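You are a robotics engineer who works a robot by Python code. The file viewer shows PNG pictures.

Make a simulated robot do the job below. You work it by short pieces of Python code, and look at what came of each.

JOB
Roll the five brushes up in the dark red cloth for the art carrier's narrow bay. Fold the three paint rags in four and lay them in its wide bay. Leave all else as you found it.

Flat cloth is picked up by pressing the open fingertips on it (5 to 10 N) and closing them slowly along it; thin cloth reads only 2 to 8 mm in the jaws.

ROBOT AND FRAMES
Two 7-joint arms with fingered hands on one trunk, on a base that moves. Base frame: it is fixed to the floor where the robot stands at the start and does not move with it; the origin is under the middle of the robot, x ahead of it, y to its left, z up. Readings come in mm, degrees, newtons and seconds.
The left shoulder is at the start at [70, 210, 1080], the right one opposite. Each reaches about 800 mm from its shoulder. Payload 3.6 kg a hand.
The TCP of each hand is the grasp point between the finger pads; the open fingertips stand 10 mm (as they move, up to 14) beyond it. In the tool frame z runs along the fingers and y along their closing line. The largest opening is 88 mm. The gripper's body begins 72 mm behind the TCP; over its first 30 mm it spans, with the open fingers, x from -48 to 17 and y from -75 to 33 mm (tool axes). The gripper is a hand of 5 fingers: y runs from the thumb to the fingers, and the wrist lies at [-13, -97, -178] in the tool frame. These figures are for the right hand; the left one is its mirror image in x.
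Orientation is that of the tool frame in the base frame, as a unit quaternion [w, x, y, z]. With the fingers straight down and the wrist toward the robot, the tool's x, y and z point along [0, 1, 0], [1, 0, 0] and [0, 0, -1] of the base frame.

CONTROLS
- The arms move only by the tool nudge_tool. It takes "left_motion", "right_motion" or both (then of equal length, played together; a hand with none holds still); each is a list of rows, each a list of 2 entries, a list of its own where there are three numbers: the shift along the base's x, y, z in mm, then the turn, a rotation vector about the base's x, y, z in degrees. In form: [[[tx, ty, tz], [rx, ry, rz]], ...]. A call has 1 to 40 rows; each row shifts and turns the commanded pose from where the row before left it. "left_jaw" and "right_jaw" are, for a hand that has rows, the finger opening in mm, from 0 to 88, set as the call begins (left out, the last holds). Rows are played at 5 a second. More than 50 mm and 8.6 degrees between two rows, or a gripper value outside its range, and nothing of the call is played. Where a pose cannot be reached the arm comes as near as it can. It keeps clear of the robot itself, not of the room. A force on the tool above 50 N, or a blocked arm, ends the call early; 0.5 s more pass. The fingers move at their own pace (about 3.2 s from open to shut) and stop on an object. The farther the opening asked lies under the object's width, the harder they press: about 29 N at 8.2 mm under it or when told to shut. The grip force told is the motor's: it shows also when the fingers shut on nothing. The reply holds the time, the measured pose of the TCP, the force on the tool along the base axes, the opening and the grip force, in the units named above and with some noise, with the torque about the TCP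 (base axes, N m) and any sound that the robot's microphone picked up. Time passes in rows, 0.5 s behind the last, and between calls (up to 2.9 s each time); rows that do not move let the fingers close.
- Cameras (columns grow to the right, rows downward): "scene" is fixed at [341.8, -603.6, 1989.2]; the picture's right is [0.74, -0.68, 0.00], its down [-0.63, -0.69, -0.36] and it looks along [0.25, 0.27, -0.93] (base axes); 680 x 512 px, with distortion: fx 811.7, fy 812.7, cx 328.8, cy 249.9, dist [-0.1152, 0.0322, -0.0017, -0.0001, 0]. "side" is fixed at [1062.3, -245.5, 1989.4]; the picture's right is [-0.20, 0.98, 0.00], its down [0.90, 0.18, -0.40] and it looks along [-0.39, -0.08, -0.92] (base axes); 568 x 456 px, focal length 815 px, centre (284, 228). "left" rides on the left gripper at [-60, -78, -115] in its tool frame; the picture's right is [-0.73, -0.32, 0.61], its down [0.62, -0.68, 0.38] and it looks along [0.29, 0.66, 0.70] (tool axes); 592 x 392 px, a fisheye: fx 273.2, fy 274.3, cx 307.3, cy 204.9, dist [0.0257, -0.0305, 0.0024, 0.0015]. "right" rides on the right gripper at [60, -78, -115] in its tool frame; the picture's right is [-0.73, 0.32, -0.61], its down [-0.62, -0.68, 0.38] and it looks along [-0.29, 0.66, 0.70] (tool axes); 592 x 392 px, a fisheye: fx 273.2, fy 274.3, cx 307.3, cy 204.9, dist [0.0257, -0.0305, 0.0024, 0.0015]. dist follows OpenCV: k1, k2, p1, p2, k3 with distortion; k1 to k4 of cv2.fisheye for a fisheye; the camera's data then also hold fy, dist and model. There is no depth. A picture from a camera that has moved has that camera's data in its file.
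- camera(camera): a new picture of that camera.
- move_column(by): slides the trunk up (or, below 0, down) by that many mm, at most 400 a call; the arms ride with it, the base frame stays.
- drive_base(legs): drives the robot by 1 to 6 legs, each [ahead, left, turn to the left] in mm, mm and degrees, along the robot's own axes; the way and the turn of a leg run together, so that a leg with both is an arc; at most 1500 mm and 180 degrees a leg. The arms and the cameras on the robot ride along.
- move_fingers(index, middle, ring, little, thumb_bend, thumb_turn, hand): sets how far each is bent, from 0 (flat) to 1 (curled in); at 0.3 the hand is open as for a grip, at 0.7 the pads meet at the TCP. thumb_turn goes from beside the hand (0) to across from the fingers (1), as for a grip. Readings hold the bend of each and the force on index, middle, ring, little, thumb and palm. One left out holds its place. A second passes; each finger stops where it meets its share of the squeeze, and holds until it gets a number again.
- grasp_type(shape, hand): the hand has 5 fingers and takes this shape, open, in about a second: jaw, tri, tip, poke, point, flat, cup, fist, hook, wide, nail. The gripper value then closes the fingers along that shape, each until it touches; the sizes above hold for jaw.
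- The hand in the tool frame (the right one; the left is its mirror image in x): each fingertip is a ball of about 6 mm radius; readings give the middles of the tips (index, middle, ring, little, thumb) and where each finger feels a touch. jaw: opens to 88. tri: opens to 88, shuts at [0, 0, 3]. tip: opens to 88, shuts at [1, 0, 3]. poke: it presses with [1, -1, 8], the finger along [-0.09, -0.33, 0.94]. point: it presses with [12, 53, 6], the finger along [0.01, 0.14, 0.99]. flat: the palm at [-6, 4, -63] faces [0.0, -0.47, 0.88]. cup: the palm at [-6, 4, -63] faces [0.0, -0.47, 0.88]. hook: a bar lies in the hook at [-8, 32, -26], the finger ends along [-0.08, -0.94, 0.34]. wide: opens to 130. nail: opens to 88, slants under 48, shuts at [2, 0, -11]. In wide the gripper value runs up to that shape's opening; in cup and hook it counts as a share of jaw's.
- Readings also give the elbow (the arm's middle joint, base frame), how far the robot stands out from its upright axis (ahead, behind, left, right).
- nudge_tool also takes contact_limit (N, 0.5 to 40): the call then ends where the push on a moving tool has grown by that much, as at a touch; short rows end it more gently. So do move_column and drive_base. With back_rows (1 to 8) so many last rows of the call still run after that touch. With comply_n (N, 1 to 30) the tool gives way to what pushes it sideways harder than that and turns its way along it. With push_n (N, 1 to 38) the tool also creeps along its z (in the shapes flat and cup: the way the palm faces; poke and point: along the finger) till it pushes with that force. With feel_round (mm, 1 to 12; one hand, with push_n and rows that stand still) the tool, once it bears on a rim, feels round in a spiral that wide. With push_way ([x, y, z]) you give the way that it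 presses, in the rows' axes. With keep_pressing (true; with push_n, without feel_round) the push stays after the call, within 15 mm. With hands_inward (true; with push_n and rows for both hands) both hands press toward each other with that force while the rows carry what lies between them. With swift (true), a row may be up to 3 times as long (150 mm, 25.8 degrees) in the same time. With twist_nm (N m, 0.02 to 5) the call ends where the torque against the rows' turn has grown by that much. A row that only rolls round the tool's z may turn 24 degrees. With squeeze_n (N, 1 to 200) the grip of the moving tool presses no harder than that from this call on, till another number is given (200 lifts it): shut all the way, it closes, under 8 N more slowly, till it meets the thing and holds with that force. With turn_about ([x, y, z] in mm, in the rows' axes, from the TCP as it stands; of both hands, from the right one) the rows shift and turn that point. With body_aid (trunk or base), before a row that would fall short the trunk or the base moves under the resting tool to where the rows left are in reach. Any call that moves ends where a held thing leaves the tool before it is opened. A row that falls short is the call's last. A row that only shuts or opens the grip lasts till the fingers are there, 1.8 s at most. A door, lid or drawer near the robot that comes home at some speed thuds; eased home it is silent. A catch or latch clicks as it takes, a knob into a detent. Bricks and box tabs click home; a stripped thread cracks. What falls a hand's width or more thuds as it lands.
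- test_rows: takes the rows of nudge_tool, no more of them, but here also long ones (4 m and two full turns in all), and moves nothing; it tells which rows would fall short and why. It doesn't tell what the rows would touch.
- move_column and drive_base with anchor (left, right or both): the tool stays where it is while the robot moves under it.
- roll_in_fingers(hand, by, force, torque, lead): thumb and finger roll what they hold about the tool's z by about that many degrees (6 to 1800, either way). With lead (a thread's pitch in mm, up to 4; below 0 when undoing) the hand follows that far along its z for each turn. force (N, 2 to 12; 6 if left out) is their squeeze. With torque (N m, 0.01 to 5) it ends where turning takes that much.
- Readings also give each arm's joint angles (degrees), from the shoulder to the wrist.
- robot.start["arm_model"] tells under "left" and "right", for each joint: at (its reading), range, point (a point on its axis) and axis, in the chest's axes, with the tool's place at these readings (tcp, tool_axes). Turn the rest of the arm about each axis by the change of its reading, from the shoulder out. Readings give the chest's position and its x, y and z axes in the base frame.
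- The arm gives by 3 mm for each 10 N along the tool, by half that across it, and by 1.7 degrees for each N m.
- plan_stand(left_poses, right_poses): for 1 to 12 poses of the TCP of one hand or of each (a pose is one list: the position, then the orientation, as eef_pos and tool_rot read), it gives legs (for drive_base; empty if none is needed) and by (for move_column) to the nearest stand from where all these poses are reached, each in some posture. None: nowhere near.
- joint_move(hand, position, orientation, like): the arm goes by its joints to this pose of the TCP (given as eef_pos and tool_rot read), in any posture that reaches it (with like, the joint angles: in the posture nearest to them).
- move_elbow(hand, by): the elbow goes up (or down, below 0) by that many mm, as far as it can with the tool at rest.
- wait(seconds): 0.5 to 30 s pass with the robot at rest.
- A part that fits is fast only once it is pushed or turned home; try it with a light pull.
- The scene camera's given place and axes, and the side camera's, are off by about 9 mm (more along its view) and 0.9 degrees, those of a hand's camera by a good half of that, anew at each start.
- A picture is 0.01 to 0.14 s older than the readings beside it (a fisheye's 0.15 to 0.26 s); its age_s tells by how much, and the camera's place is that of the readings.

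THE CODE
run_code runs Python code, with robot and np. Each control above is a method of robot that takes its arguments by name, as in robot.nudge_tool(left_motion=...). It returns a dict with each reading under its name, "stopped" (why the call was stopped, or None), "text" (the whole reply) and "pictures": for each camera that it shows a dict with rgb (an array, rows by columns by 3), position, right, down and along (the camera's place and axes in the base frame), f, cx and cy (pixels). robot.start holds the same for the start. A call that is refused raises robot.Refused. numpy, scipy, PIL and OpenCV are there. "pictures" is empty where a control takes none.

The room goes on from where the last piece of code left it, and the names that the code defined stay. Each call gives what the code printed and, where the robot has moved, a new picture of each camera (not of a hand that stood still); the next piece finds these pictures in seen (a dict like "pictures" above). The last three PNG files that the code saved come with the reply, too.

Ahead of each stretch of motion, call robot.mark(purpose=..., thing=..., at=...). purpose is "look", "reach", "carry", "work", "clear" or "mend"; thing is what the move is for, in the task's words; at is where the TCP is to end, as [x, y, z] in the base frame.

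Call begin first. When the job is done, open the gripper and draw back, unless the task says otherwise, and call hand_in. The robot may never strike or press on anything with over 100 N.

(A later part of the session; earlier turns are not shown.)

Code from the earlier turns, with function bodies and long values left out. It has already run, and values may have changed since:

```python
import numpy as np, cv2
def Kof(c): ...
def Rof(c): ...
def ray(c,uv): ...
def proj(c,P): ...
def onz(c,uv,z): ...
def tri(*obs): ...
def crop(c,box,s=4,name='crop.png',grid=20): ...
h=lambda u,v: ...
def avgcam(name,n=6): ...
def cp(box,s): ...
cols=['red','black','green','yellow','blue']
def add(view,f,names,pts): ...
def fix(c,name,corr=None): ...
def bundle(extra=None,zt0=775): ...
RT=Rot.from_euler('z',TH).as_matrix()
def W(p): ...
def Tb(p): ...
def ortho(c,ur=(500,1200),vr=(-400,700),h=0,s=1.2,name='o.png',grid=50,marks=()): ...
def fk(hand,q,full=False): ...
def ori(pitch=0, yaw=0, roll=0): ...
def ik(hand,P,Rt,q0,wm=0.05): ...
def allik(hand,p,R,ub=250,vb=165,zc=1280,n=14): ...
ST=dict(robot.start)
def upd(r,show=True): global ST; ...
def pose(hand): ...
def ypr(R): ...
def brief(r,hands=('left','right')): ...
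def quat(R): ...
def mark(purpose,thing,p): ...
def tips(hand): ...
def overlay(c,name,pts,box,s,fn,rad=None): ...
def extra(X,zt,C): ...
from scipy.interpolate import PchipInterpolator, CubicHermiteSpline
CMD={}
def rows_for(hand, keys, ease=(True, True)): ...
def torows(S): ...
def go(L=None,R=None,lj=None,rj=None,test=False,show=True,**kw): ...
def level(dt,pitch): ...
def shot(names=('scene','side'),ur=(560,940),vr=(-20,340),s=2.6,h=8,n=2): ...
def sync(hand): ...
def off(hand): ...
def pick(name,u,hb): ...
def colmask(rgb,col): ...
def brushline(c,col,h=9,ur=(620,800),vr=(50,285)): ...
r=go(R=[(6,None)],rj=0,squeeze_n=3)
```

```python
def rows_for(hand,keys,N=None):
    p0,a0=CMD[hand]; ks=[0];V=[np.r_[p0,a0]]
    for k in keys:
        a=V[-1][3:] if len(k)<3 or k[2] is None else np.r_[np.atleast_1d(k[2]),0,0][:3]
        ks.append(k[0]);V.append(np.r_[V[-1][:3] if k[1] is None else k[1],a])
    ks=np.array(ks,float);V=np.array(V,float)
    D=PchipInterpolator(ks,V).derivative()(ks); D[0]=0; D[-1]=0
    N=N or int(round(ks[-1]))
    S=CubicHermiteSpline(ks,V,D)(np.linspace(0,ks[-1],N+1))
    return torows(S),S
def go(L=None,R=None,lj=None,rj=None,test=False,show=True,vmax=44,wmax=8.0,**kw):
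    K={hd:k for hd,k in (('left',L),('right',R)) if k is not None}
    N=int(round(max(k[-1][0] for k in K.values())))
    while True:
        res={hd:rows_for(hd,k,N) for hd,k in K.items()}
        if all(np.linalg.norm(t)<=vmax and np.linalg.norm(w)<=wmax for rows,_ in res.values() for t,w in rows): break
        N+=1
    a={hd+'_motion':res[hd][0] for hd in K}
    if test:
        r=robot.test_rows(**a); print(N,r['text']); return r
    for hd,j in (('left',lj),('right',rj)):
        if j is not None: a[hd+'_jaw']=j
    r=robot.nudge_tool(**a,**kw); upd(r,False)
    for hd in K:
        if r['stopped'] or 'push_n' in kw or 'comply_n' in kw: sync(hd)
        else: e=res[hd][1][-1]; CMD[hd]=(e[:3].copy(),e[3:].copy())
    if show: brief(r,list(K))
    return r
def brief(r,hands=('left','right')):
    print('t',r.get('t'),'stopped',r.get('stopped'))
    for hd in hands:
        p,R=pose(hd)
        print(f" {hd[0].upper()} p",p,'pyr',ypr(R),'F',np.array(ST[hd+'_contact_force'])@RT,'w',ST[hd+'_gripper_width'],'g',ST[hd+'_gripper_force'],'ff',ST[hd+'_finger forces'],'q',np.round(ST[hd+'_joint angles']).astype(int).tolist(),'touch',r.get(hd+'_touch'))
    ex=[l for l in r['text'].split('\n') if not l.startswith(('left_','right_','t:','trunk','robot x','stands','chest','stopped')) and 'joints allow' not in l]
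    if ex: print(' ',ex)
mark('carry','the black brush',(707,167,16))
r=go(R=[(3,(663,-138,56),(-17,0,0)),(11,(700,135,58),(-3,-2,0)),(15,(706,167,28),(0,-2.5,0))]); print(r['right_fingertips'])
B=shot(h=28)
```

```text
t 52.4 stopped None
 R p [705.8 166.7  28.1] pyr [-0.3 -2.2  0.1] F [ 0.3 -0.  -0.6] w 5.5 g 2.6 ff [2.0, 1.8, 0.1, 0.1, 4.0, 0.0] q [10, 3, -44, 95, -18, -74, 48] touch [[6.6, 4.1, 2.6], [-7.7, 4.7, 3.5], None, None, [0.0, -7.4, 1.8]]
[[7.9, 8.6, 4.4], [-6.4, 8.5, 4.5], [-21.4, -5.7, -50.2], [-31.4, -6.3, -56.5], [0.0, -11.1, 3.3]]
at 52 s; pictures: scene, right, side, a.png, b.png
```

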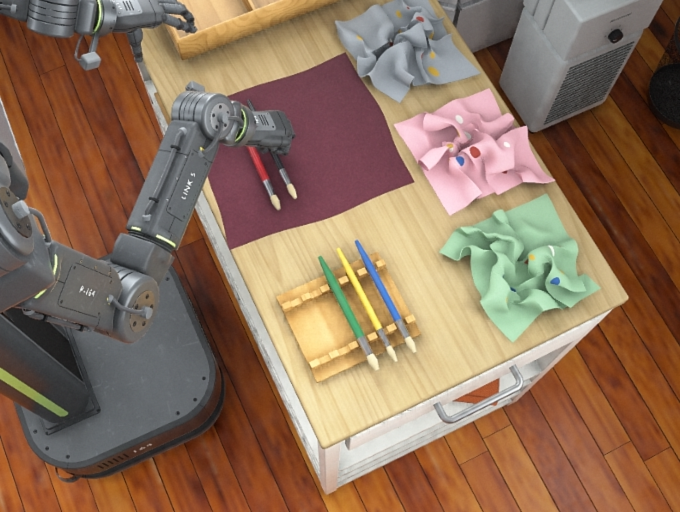

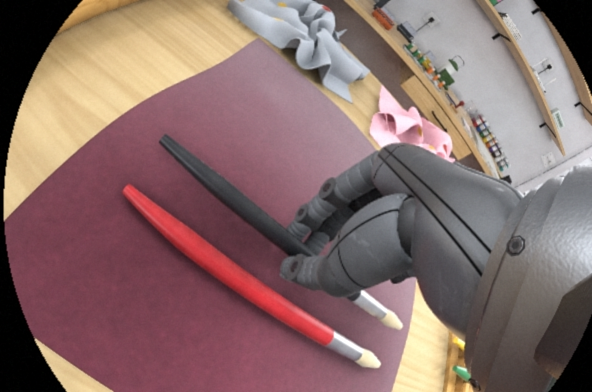

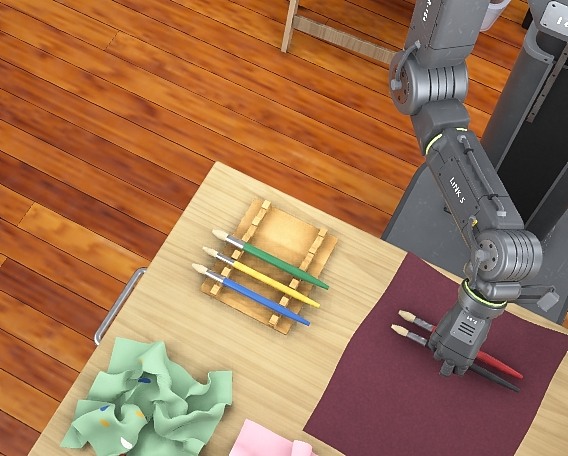

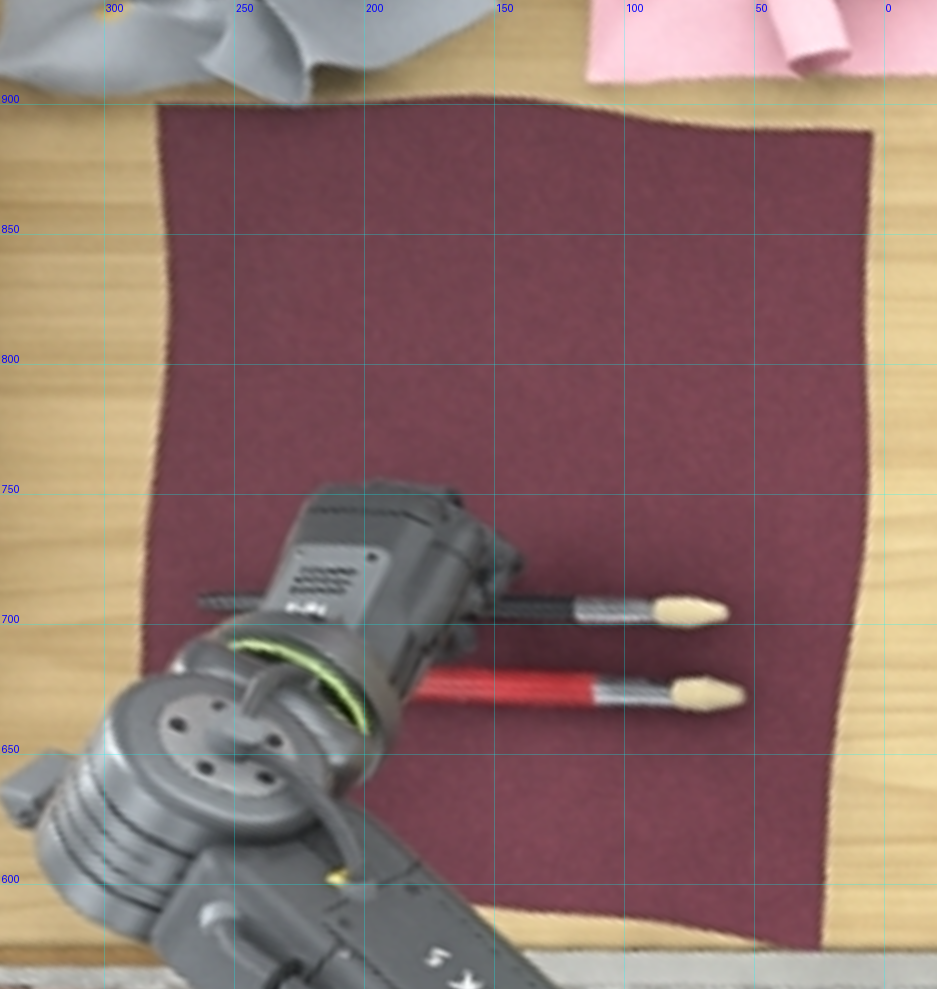

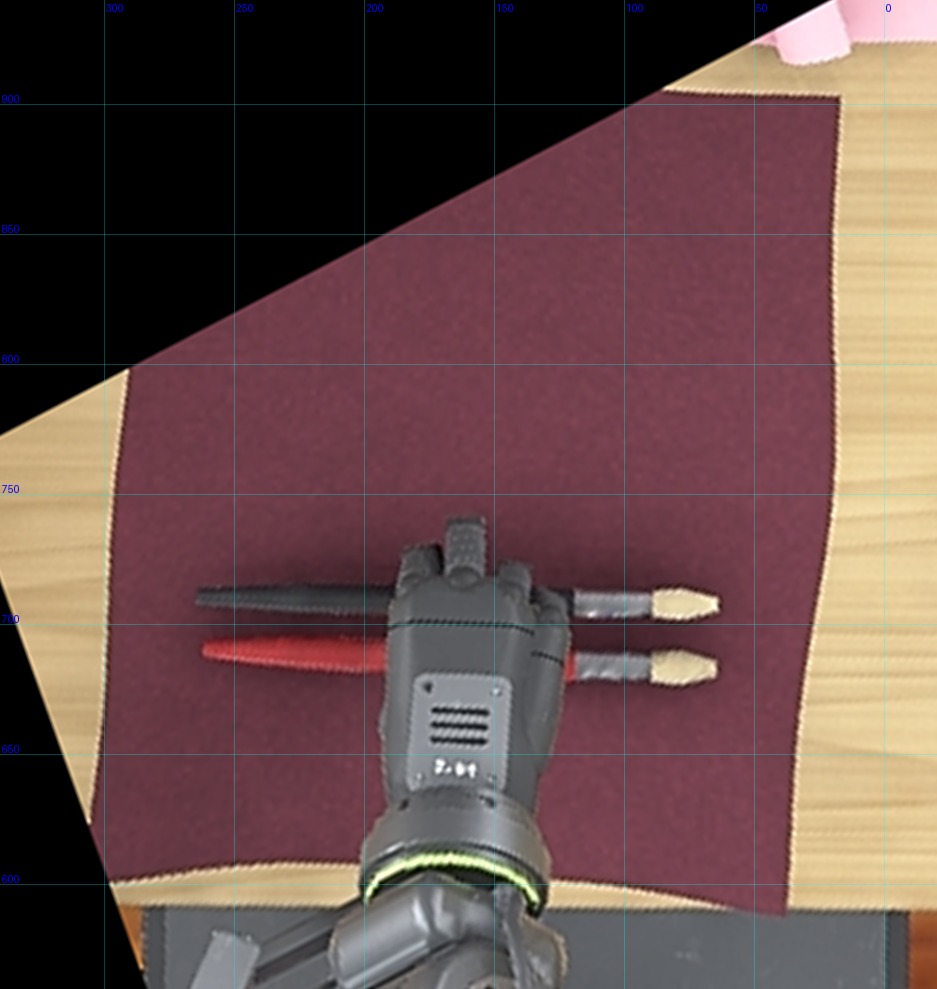

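```python
r=go(R=[(3,(706,167,15.5))])
mark('clear','the black brush',(706,160,50))
r=go(R=[(3,None),(6,(706,162,48))],rj=17)
def pick(name,u,hb,rj=21):
    tgt=np.array((u-2.3,-141,hb+6.8))
    mark('reach',f'the {name} brush',tgt)
    p=CMD['right'][0]
    r=go(R=[(3,(p[0]*.8+u*.2,100,68),(-6,0,0)),(10,(u-2,-126,62),(-18,0,0)),(14,tgt+(0.3,0,0.4),(-18,0,0))],rj=rj)
    if max(r['right_finger forces'])>0.6: return None
    r=go(R=[(6,None)],rj=0,squeeze_n=3); print(r['right_fingertips'])
    return r
r=pick('green',695.8,23.9,23)
for k in ('scene','side'):
    c=fix(robot.camera(camera=k)['pictures'][k],k)
    for col in cols[:2]: print(k,col,brushline(c,col))
```

```text
t 53.5 stopped None
 R p [705.8 166.4  15.7] pyr [-0.2 -2.7 -0.1] F [-0.1 -0.1 -0.1] w 5.5 g 3.4 ff [2.0, 1.8, 0.0, 0.0, 3.9, 0.0] q [10, 3, -44, 92, -19, -72, 49] touch [[7.7, 4.3, 2.7], [-7.3, 5.1, 2.8], None, None, [0.2, -6.8, 2.0]]
t 56.1 stopped None
 R p [705.5 161.3  47.9] pyr [-0.1 -2.7 -0.1] F [ 0.2  0.2 -1. ] w 15.6 g 0.1 ff [0.0, 0.1, 0.0, 0.0, 0.0, 0.0] q [11, 4, -44, 99, -17, -78, 47] touch None
t 60.1 stopped None
 R p [ 693.9 -141.6   30.5] pyr [-17.9   0.1  -0. ] F [-0.3 -0.4  0.2] w 23.0 g 0.2 ff [0.1, 0.0, 0.1, 0.1, 0.0, 0.0] q [-15, 46, -18, 107, -7, -31, 54] touch None
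t 62.0 stopped None
 R p [ 693.8 -141.4   30.6] pyr [-17.9   0.1  -0. ] F [-0.5 -0.3  0.3] w 7.9 g 2.9 ff [1.5, 2.2, 0.0, 0.1, 3.6, 0.0] q [-15, 46, -18, 107, -7, -31, 54] touch [[6.8, 6.1, 4.2], [-7.1, 5.6, 4.4], None, None, [-0.2, -6.8, 3.2]]
[[6.6, 12.0, 3.8], [-7.3, 10.9, 3.9], [-21.5, -4.8, -51.4], [-30.4, -5.4, -56.6], [-0.4, -11.9, 3.2]]
scene red {'u': np.float64(679.3), 'yaw': np.float64(-2.8), 'vend': np.float64(262.0), 'n': 4418}
scene black {'u': np.float64(705.9), 'yaw': np.float64(-3.4), 'vend': np.float64(237.5), 'n': 1272}
side red {'u': np.float64(679.5), 'yaw': np.float64(-2.2), 'vend': np.float64(264.0), 'n': 5938}
side black {'u': np.float64(707.0), 'yaw': np.float64(-2.3), 'vend': np.float64(284.0), 'n': 3979}
at 62 s; pictures: scene, right, side
```

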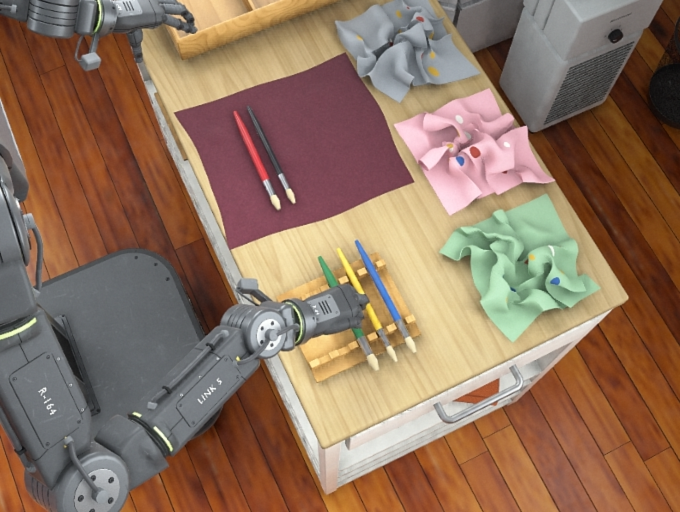

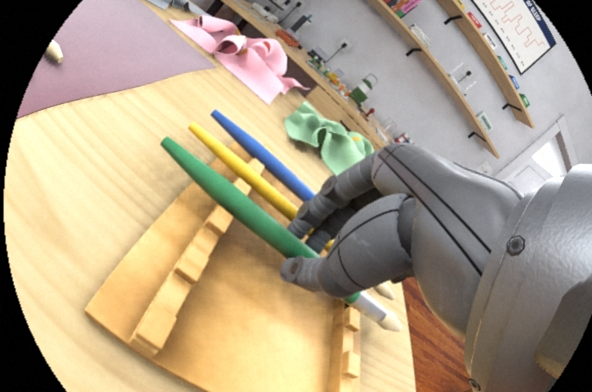

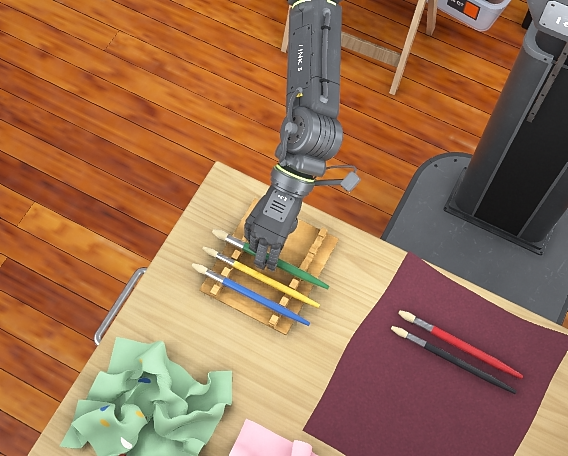

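```python
def place(name,u,hh,rj):
    mark('carry',f'the {name} brush',(u,167,hh))
    p=CMD['right'][0]
    r=go(R=[(3,(p[0],-138,58),(-17,0,0)),(11,(u,135,60),(-3,-2,0)),(16,(u,167,hh),(0,-2.4,0))])
    if sum(r['right_finger forces'])<3: print('LOST'); return None
    mark('clear',f'the {name} brush',(u,162,hh+32))
    return go(R=[(3,None),(6,(u,162,hh+32))],rj=rj)
r=place('green',732.5,15.8,19)
r=pick('yellow',727.8,22.5,20)
for k in ('scene','side'):
    c=fix(robot.camera(camera=k)['pictures'][k],k)
    for col in cols[:3]: print(k,col,brushline(c,col))
```

```text
t 66.7 stopped None
 R p [732.5 166.6  15.9] pyr [-0.3 -2.2 -0.4] F [ 0.1 -0.1 -0.6] w 7.9 g 2.2 ff [1.6, 2.1, 0.0, 0.1, 3.7, 0.0] q [15, 3, -44, 87, -16, -70, 50] touch [[7.4, 6.1, 3.3], [-7.4, 6.2, 3.4], None, None, [-0.4, -7.0, 3.2]]
t 69.3 stopped None
 R p [732.2 161.4  47.5] pyr [ 0.1 -2.3 -0.1] F [-0.  -0.2 -0.8] w 20.2 g 0.1 ff [0.0, 0.1, 0.0, 0.1, 0.0, 0.0] q [16, 4, -44, 94, -13, -76, 47] touch None
t 73.1 stopped None
 R p [ 725.9 -141.8   29.5] pyr [-17.8  -0.   -0.2] F [-0.7 -1.1 -0.3] w 20.2 g 0.1 ff [0.1, 0.1, 0.0, 0.0, 0.1, 0.0] q [-7, 45, -22, 102, -3, -32, 51] touch None
t 75.0 stopped None
 R p [ 725.7 -141.6   29.8] pyr [-17.8  -0.   -0.2] F [-1.  -0.6  0.7] w 5.5 g 2.7 ff [2.0, 1.1, 0.0, 0.0, 3.0, 0.1] q [-7, 45, -22, 102, -3, -32, 51] touch [[7.7, 2.5, 4.2], [-7.0, 3.2, 2.8], None, None, [0.3, -7.3, 2.7]]
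[[7.3, 7.3, 3.6], [-6.6, 8.0, 2.9], [-20.4, -6.5, -49.8], [-30.9, -6.9, -54.6], [-0.2, -12.0, 2.5]]
scene red {'u': np.float64(679.4), 'yaw': np.float64(-3.0), 'vend': np.float64(262.0), 'n': 4394}
scene black {'u': np.float64(710.4), 'yaw': np.float64(-6.1), 'vend': np.float64(240.5), 'n': 1729}
scene green {'u': np.float64(736.6), 'yaw': np.float64(-3.0), 'vend': np.float64(261.0), 'n': 5787}
side red {'u': np.float64(679.5), 'yaw': np.float64(-2.2), 'vend': np.float64(264.0), 'n': 5916}
side black {'u': np.float64(708.5), 'yaw': np.float64(-3.8), 'vend': np.float64(284.0), 'n': 4365}
side green {'u': np.float64(737.0), 'yaw': np.float64(-3.2), 'vend': np.float64(262.5), 'n': 6392}
at 75 s; pictures: scene, right, side
```

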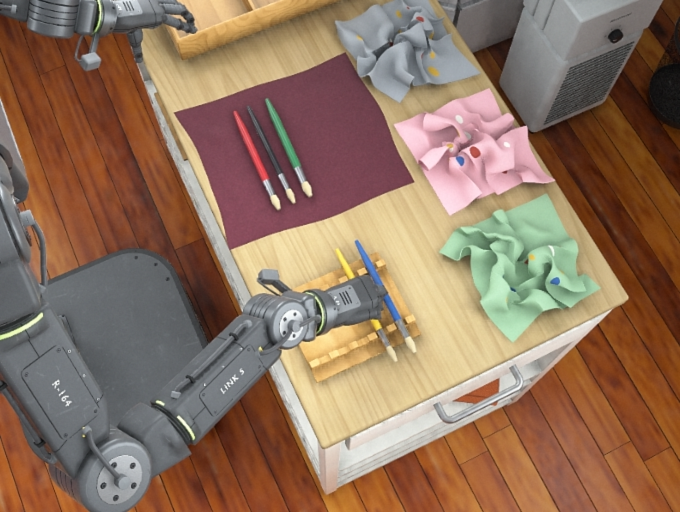

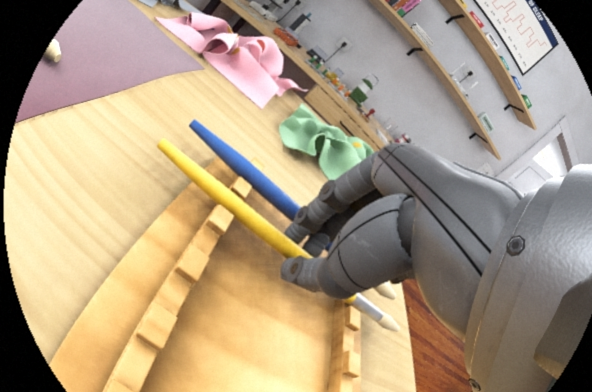

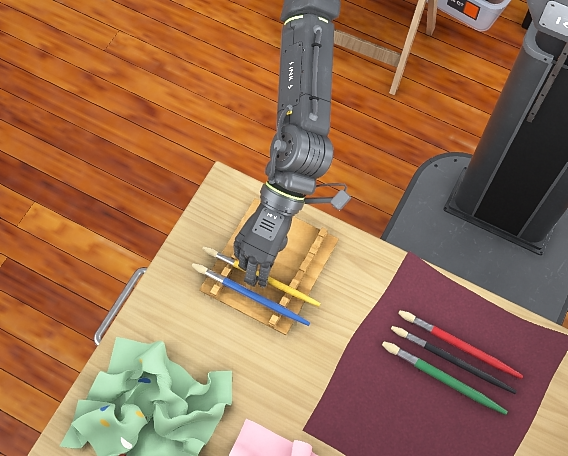

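```python
r=place('yellow',693.5,29,17)
r=pick('blue',760,23,21)
for k in ('scene','side'):
    c=fix(robot.camera(camera=k)['pictures'][k],k)
    for col in cols[:4]: print(k,col,brushline(c,col))
```

```text
t 80.0 stopped None
 R p [693.7 166.8  28.8] pyr [-0.1 -2.2 -0.2] F [ 0.4 -0.4  0.1] w 4.6 g 3.2 ff [1.7, 1.2, 0.0, 0.1, 2.9, 0.1] q [10, 5, -46, 97, -18, -75, 50] touch [[6.8, 2.8, 4.1], [-6.3, 2.7, 2.0], None, None, [-0.1, -7.2, 3.0]]
t 82.6 stopped None
 R p [693.4 161.5  60.3] pyr [-0.1 -2.1 -0.1] F [-0.1 -0.3 -1.2] w 13.9 g 0.1 ff [0.1, 0.0, 0.0, 0.0, 0.0, 0.0] q [10, 5, -44, 103, -17, -81, 46] touch None
t 86.6 stopped None
 R p [ 758.2 -141.3   29.6] pyr [-17.8   0.1  -0.3] F [-0.5 -0.1  0.3] w 16.8 g 0.0 ff [0.0, 0.0, 0.0, 0.0, 0.0, 0.1] q [-1, 42, -24, 97, 2, -32, 46] touch None
t 88.4 stopped None
 R p [ 758.2 -141.2   29.6] pyr [-17.8   0.1  -0.3] F [-0.4 -0.3  0. ] w 6.7 g 3.0 ff [2.3, 1.3, 0.0, 0.2, 3.6, 0.0] q [-1, 42, -24, 97, 2, -32, 46] touch [[7.3, 5.0, 4.1], [-7.6, 4.9, 2.9], None, None, [0.4, -6.8, 2.7]]
[[7.0, 8.7, 4.2], [-6.1, 9.8, 2.5], [-21.3, -5.2, -50.8], [-31.3, -5.5, -56.5], [0.4, -11.8, 2.8]]
scene red {'u': np.float64(679.5), 'yaw': np.float64(-2.5), 'vend': np.float64(255.0), 'n': 4523}
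scene black {'u': np.float64(706.3), 'yaw': np.float64(-7.7), 'vend': np.float64(239.8), 'n': 2466}
scene green {'u': np.float64(736.6), 'yaw': np.float64(-3.0), 'vend': np.float64(260.5), 'n': 5749}
scene yellow {'u': np.float64(691.6), 'yaw': np.float64(-1.4), 'vend': np.float64(261.5), 'n': 3980}
side red {'u': np.float64(679.3), 'yaw': np.float64(-2.2), 'vend': np.float64(264.0), 'n': 5852}
side black {'u': np.float64(706.9), 'yaw': np.float64(-6.6), 'vend': np.float64(284.0), 'n': 4876}
side green {'u': np.float64(737.0), 'yaw': np.float64(-3.2), 'vend': np.float64(262.5), 'n': 6410}
side yellow {'u': np.float64(692.2), 'yaw': np.float64(-1.4), 'vend': np.float64(263.0), 'n': 4446}
at 88 s; pictures: scene, right, side
```

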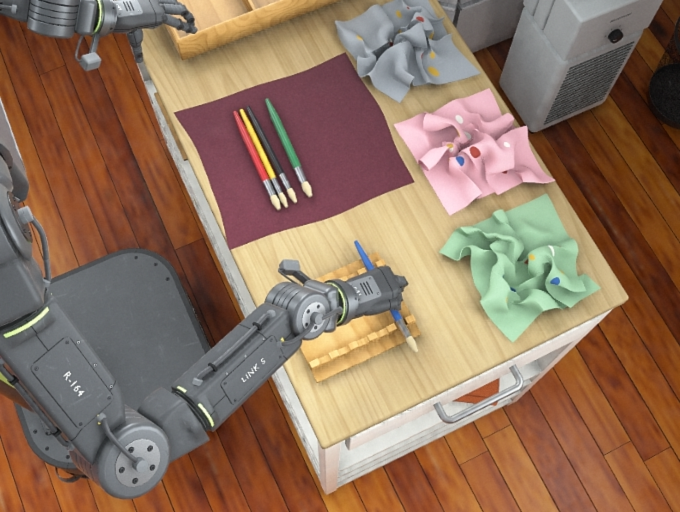

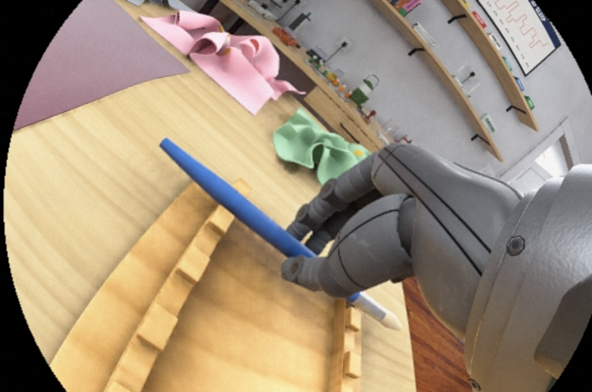

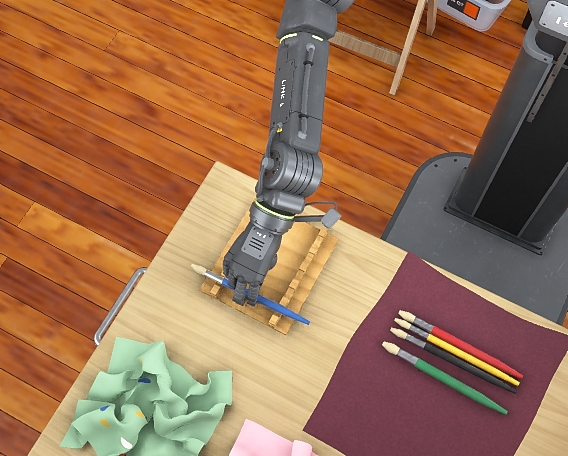

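```python
r=place('blue',719.5,29,19)
B=shot(('scene','side','left'),h=4)
```

```text
t 93.2 stopped None
 R p [719.8 167.   28.7] pyr [-0.3 -2.5 -0.1] F [ 0.3 -0.1 -0.3] w 6.7 g 2.9 ff [2.1, 1.4, 0.0, 0.0, 3.5, 0.0] q [13, 4, -45, 92, -16, -74, 50] touch [[7.1, 4.8, 3.7], [-8.6, 4.5, 2.6], None, None, [-0.3, -5.6, 3.2]]
t 95.7 stopped None
 R p [719.4 161.6  60.7] pyr [-0.3 -2.6 -0.1] F [ 0.1 -0.1 -0.4] w 18.2 g 0.1 ff [0.0, 0.0, 0.0, 0.0, 0.1, 0.1] q [14, 4, -43, 98, -15, -79, 47] touch None
at 96 s; pictures: scene, right, side, a.png, b.png, c.png
```

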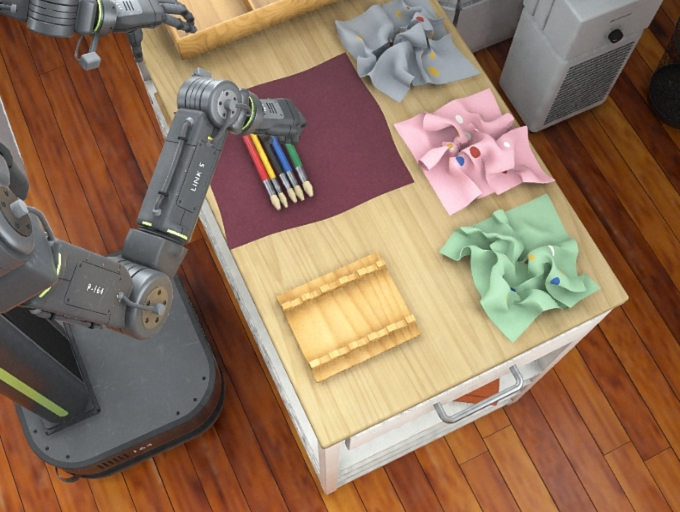

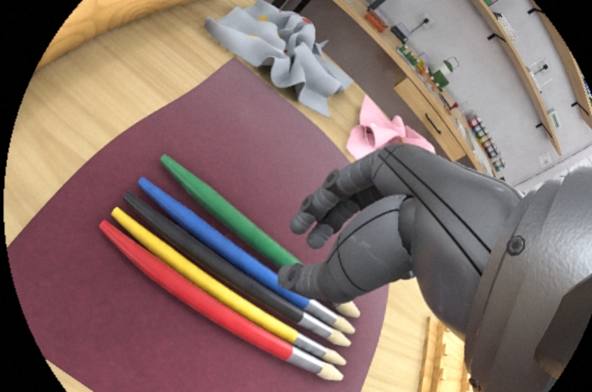

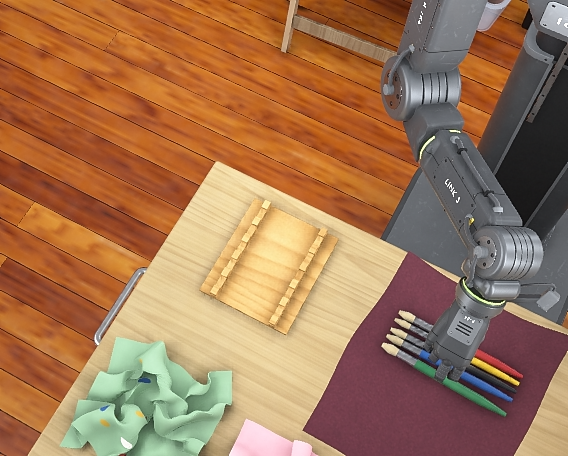

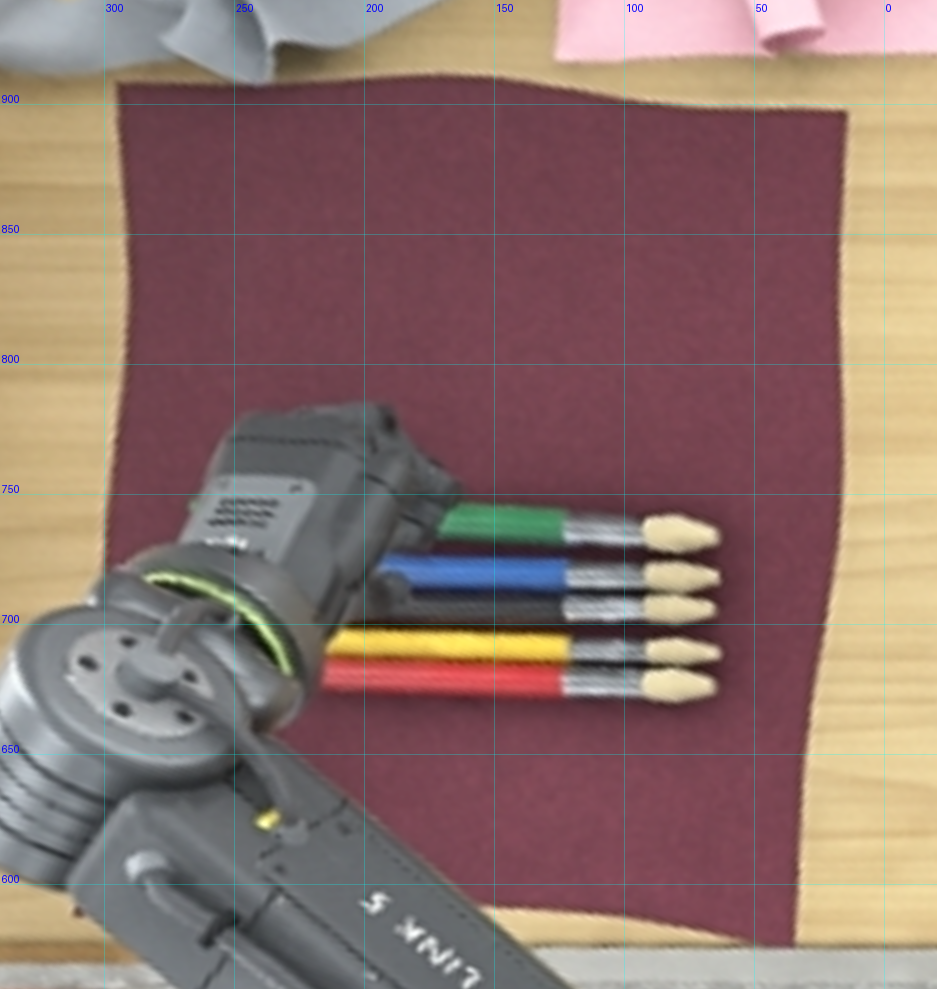

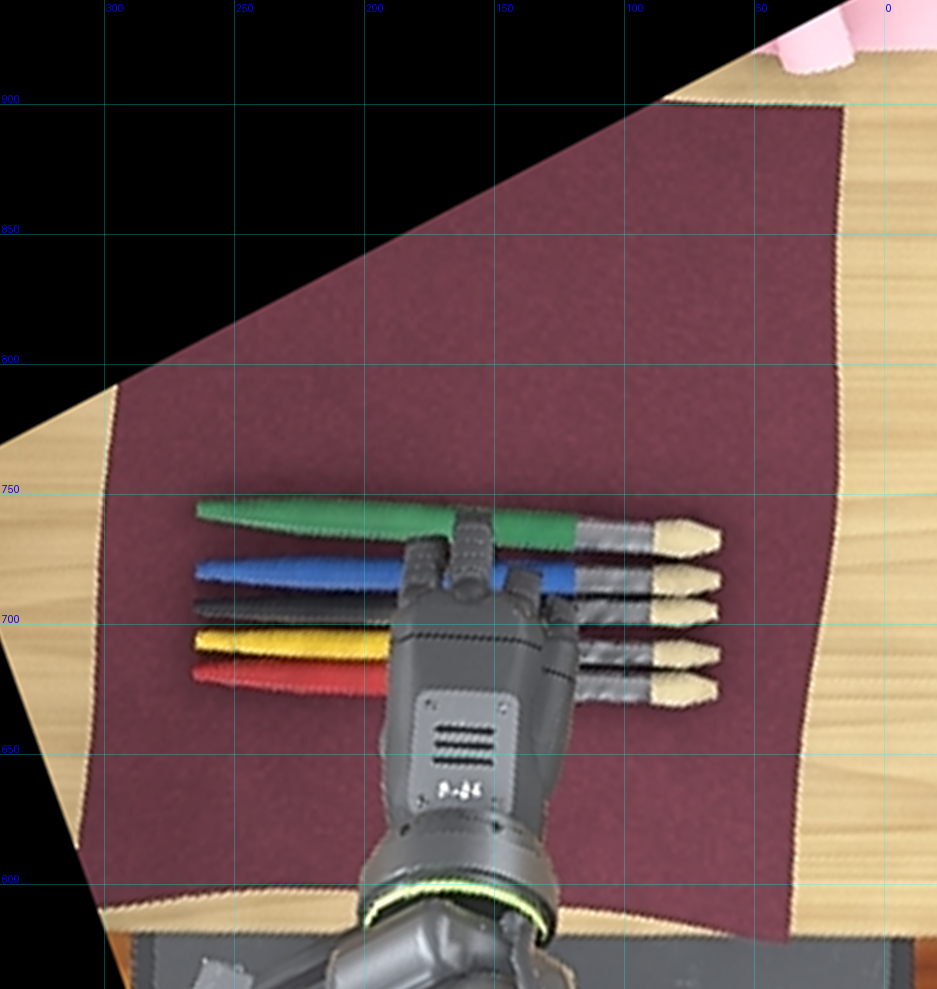

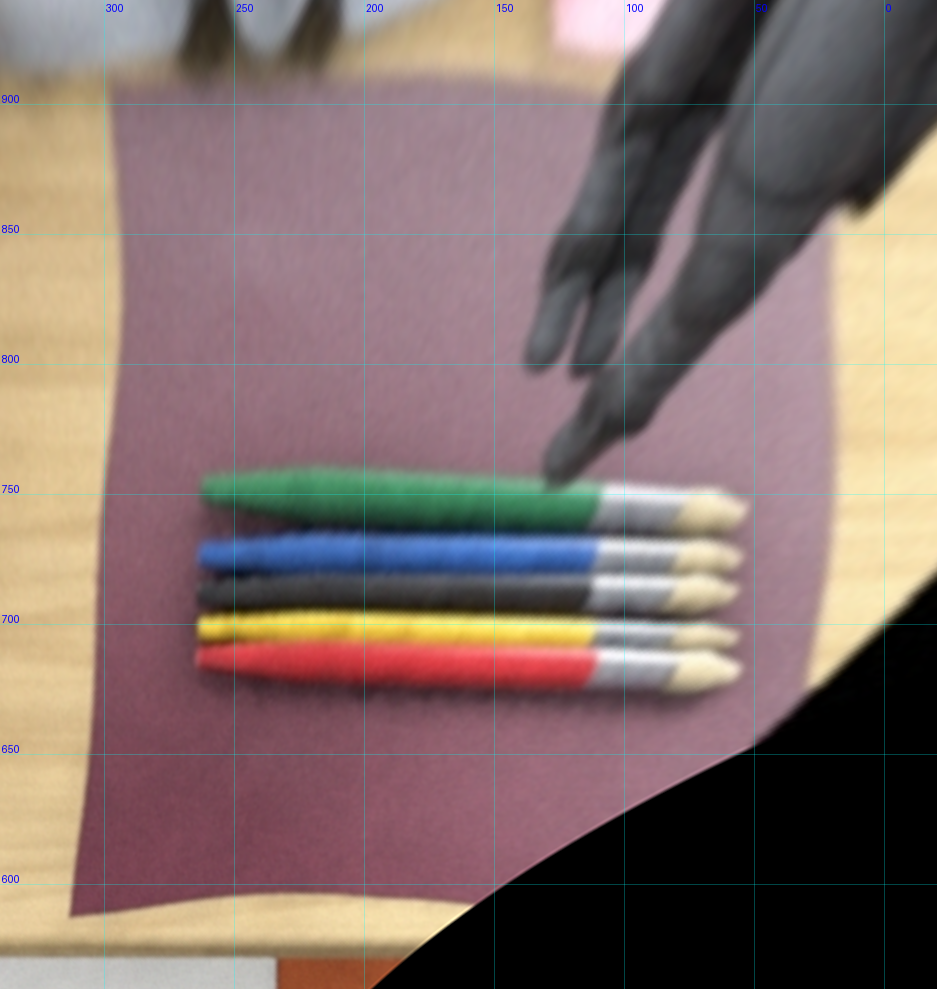

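```python
def tcpF(f,w,a):  # TCP that puts the fingertip centre at f
    return np.array(f,float)-ori(*a)@np.array([0,w/2+6,3.])
aR=(-40,0,10);aL=(-40,0,-10)
tR=tcpF((604,92,24),60,aR);tL=tcpF((612.5,242,24),60,aL); print(tR,tL)
sync('left')
KL=[(8,tL+(-8,15,45),aL),(12,tL,aL),(16,tcpF((572,242,8),0,aL),aL),(22,(620,242,70),(-10,0,-10)),(30,(712,242,28),(25,0,-10))]
KR=[(8,tR+(20,10,50),aR),(12,tR,aR),(16,tcpF((572,92,8),0,aR),aR),(22,(620,92,70),(-10,0,10)),(30,(712,92,28),(25,0,10))]
go(KL,KR,test=True)
```

```text
[574.5  91.5   3.1] [583.  242.5   3.1]
30 every row is in reach
left fingertips at the last pose, as now bent (base frame): [[791.0, 1.0, 803.0], [795.0, 14.0, 800.0], [799.0, 28.0, 800.0], [807.0, 41.0, 813.0], [707.0, 32.0, 845.0]]
right fingertips at the last pose, as now bent (base frame): [[722.0, -121.0, 815.0], [717.0, -134.0, 813.0], [710.0, -155.0, 864.0], [708.0, -165.0, 868.0], [692.0, -119.0, 827.0]]
at 96 s; pictures: scene, side
```

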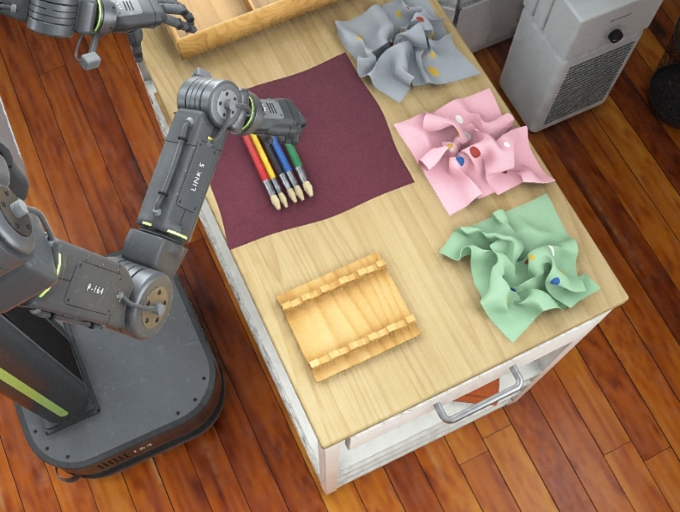

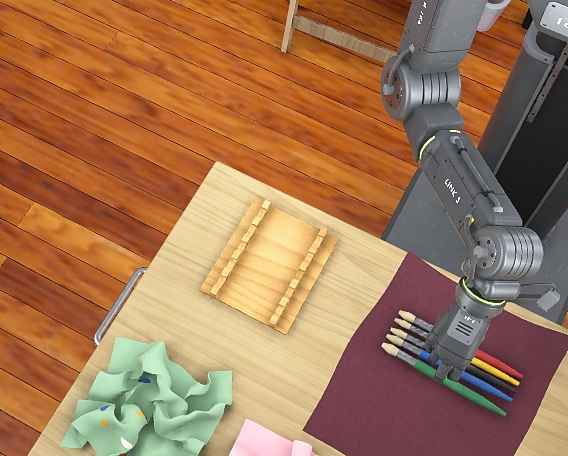

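```python
mark('reach','the near edge of the dark red cloth',tR)
r=upd(robot.grasp_type(shape='tri',hand='left'),False)
KL=[(9,tL+(-4,12,48),aL),(14,tL,aL)]
KR=[(4,(670,135,68),(-14,0,4)),(9,tR+(6,3,50),aR),(14,tR,aR)]
r=go(KL,KR,lj=60,rj=60)
print(tips('left'),tips('right'),off('left'),off('right'))
```

```text
t 100.7 stopped None
 L p [582.6 241.7   3.7] pyr [-40.  -0. -10.] F [-0.1  0.6  0.1] w 62.9 g 0.1 ff [0.1, 0.0, 0.0, 0.0, 0.1, 0.0] q [-25, 22, -41, 100, -100, -38, 118] touch None
 R p [574.2  91.5   2.7] pyr [-39.9  -0.1  10.3] F [-1.6  0.   1.2] w 62.4 g 0.1 ff [0.1, 0.0, 0.1, 0.1, 0.0, 0.1] q [-20, 26, -50, 100, -94, -45, 117] touch None
[[612.1 234.3  24.3]
 [613.  247.6  23.9]
 [550.9 269.8  32. ]
 [546.9 279.9  34.3]
 [555.8 241.1 -22.4]] [[603.2  98.8  24.2]
 [605.3  85.8  22.2]
 [542.5  62.1  31.6]
 [539.6  53.   33.6]
 [547.8  90.6 -23.8]] [-0.4 -0.8  0.6] [-0.4  0.  -0.4]
at 101 s; pictures: scene, right, left, side
```

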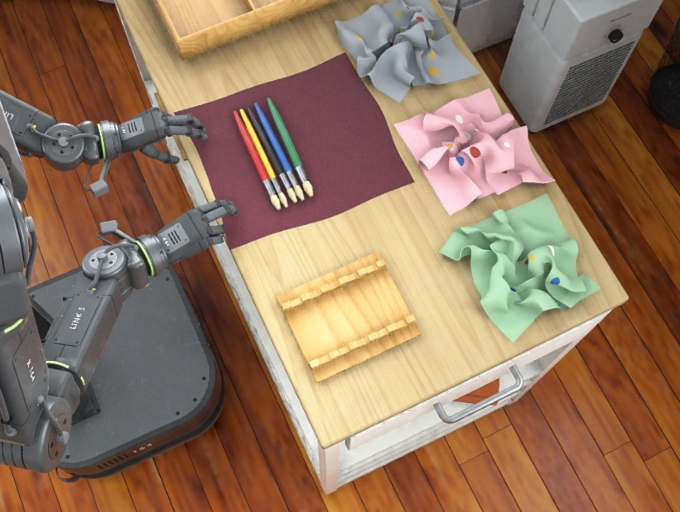

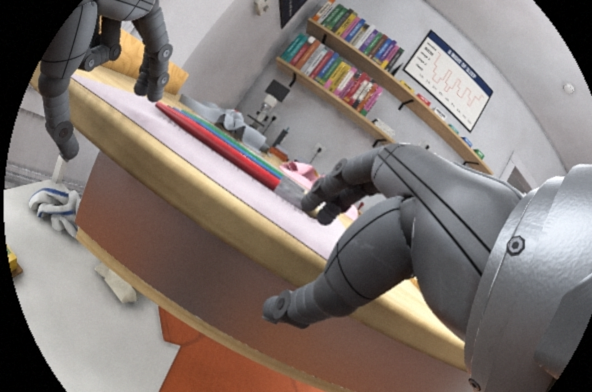

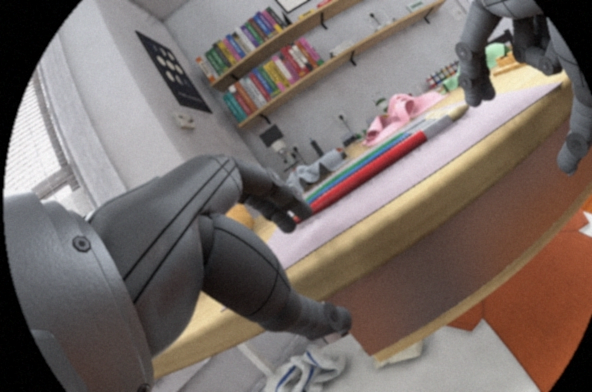

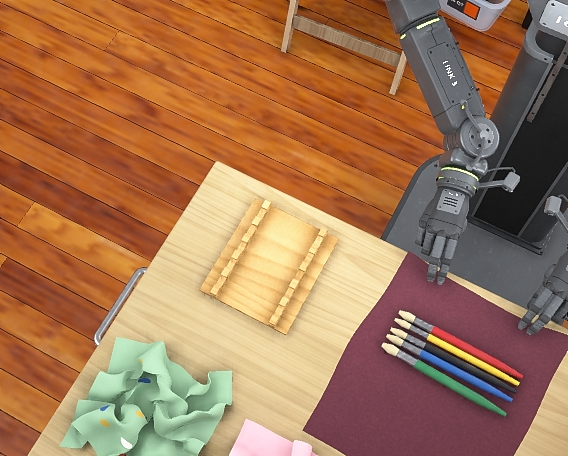

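```python
dL=CMD['left'][0]+(0,0,-19); dR=CMD['right'][0]+(0,0,-17.5)
r=go([(4,dL)],[(4,dR)],contact_limit=3)
print(tips('left'),tips('right'),CMD)
B={k:avgcam(k,2) for k in ('left','right')}
crop(B['right'],(10,0,400,340),3,'a.png',0);crop(B['left'],(220,0,592,360),3,'b.png',0)
```

```text
t 102.3 stopped stopped in row 4 (right hand): the force on the tool changed by as much as was asked; the commanded pose now lies on the row's line, as far along as the tool got
 L p [582.8 241.3  -9.2] pyr [-40.2   0.1 -10. ] F [0.  0.2 0.2] w 63.4 g 0.1 ff [0.0, 0.1, 0.0, 0.0, 0.1, 0.0] q [-23, 22, -42, 97, -102, -39, 122] touch None
 R p [574.8  91.4 -10.2] pyr [-40.   -0.   10.2] F [-1.2 -0.1  1.7] w 62.9 g 0.1 ff [0.0, 0.1, 0.0, 0.0, 0.1, 0.0] q [-19, 26, -51, 97, -96, -46, 120] touch None
[[612.3 234.   11.5]
 [613.2 247.2  11.1]
 [551.  269.4  19. ]
 [547.  279.5  21.3]
 [556.1 240.7 -35.4]] [[603.2 100.4  11.4]
 [605.5  85.4  11. ]
 [543.1  62.   18.7]
 [540.2  53.   20.7]
 [548.5  90.5 -36.7]] {'left': (array([582.8, 241.3,  -9.2]), array([-40.2,   0.1, -10. ])), 'right': (array([574.8,  91.4, -10.2]), array([-40. ,  -0. ,  10.2]))}
at 102 s; pictures: scene, right, left, side, a.png, b.png
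```

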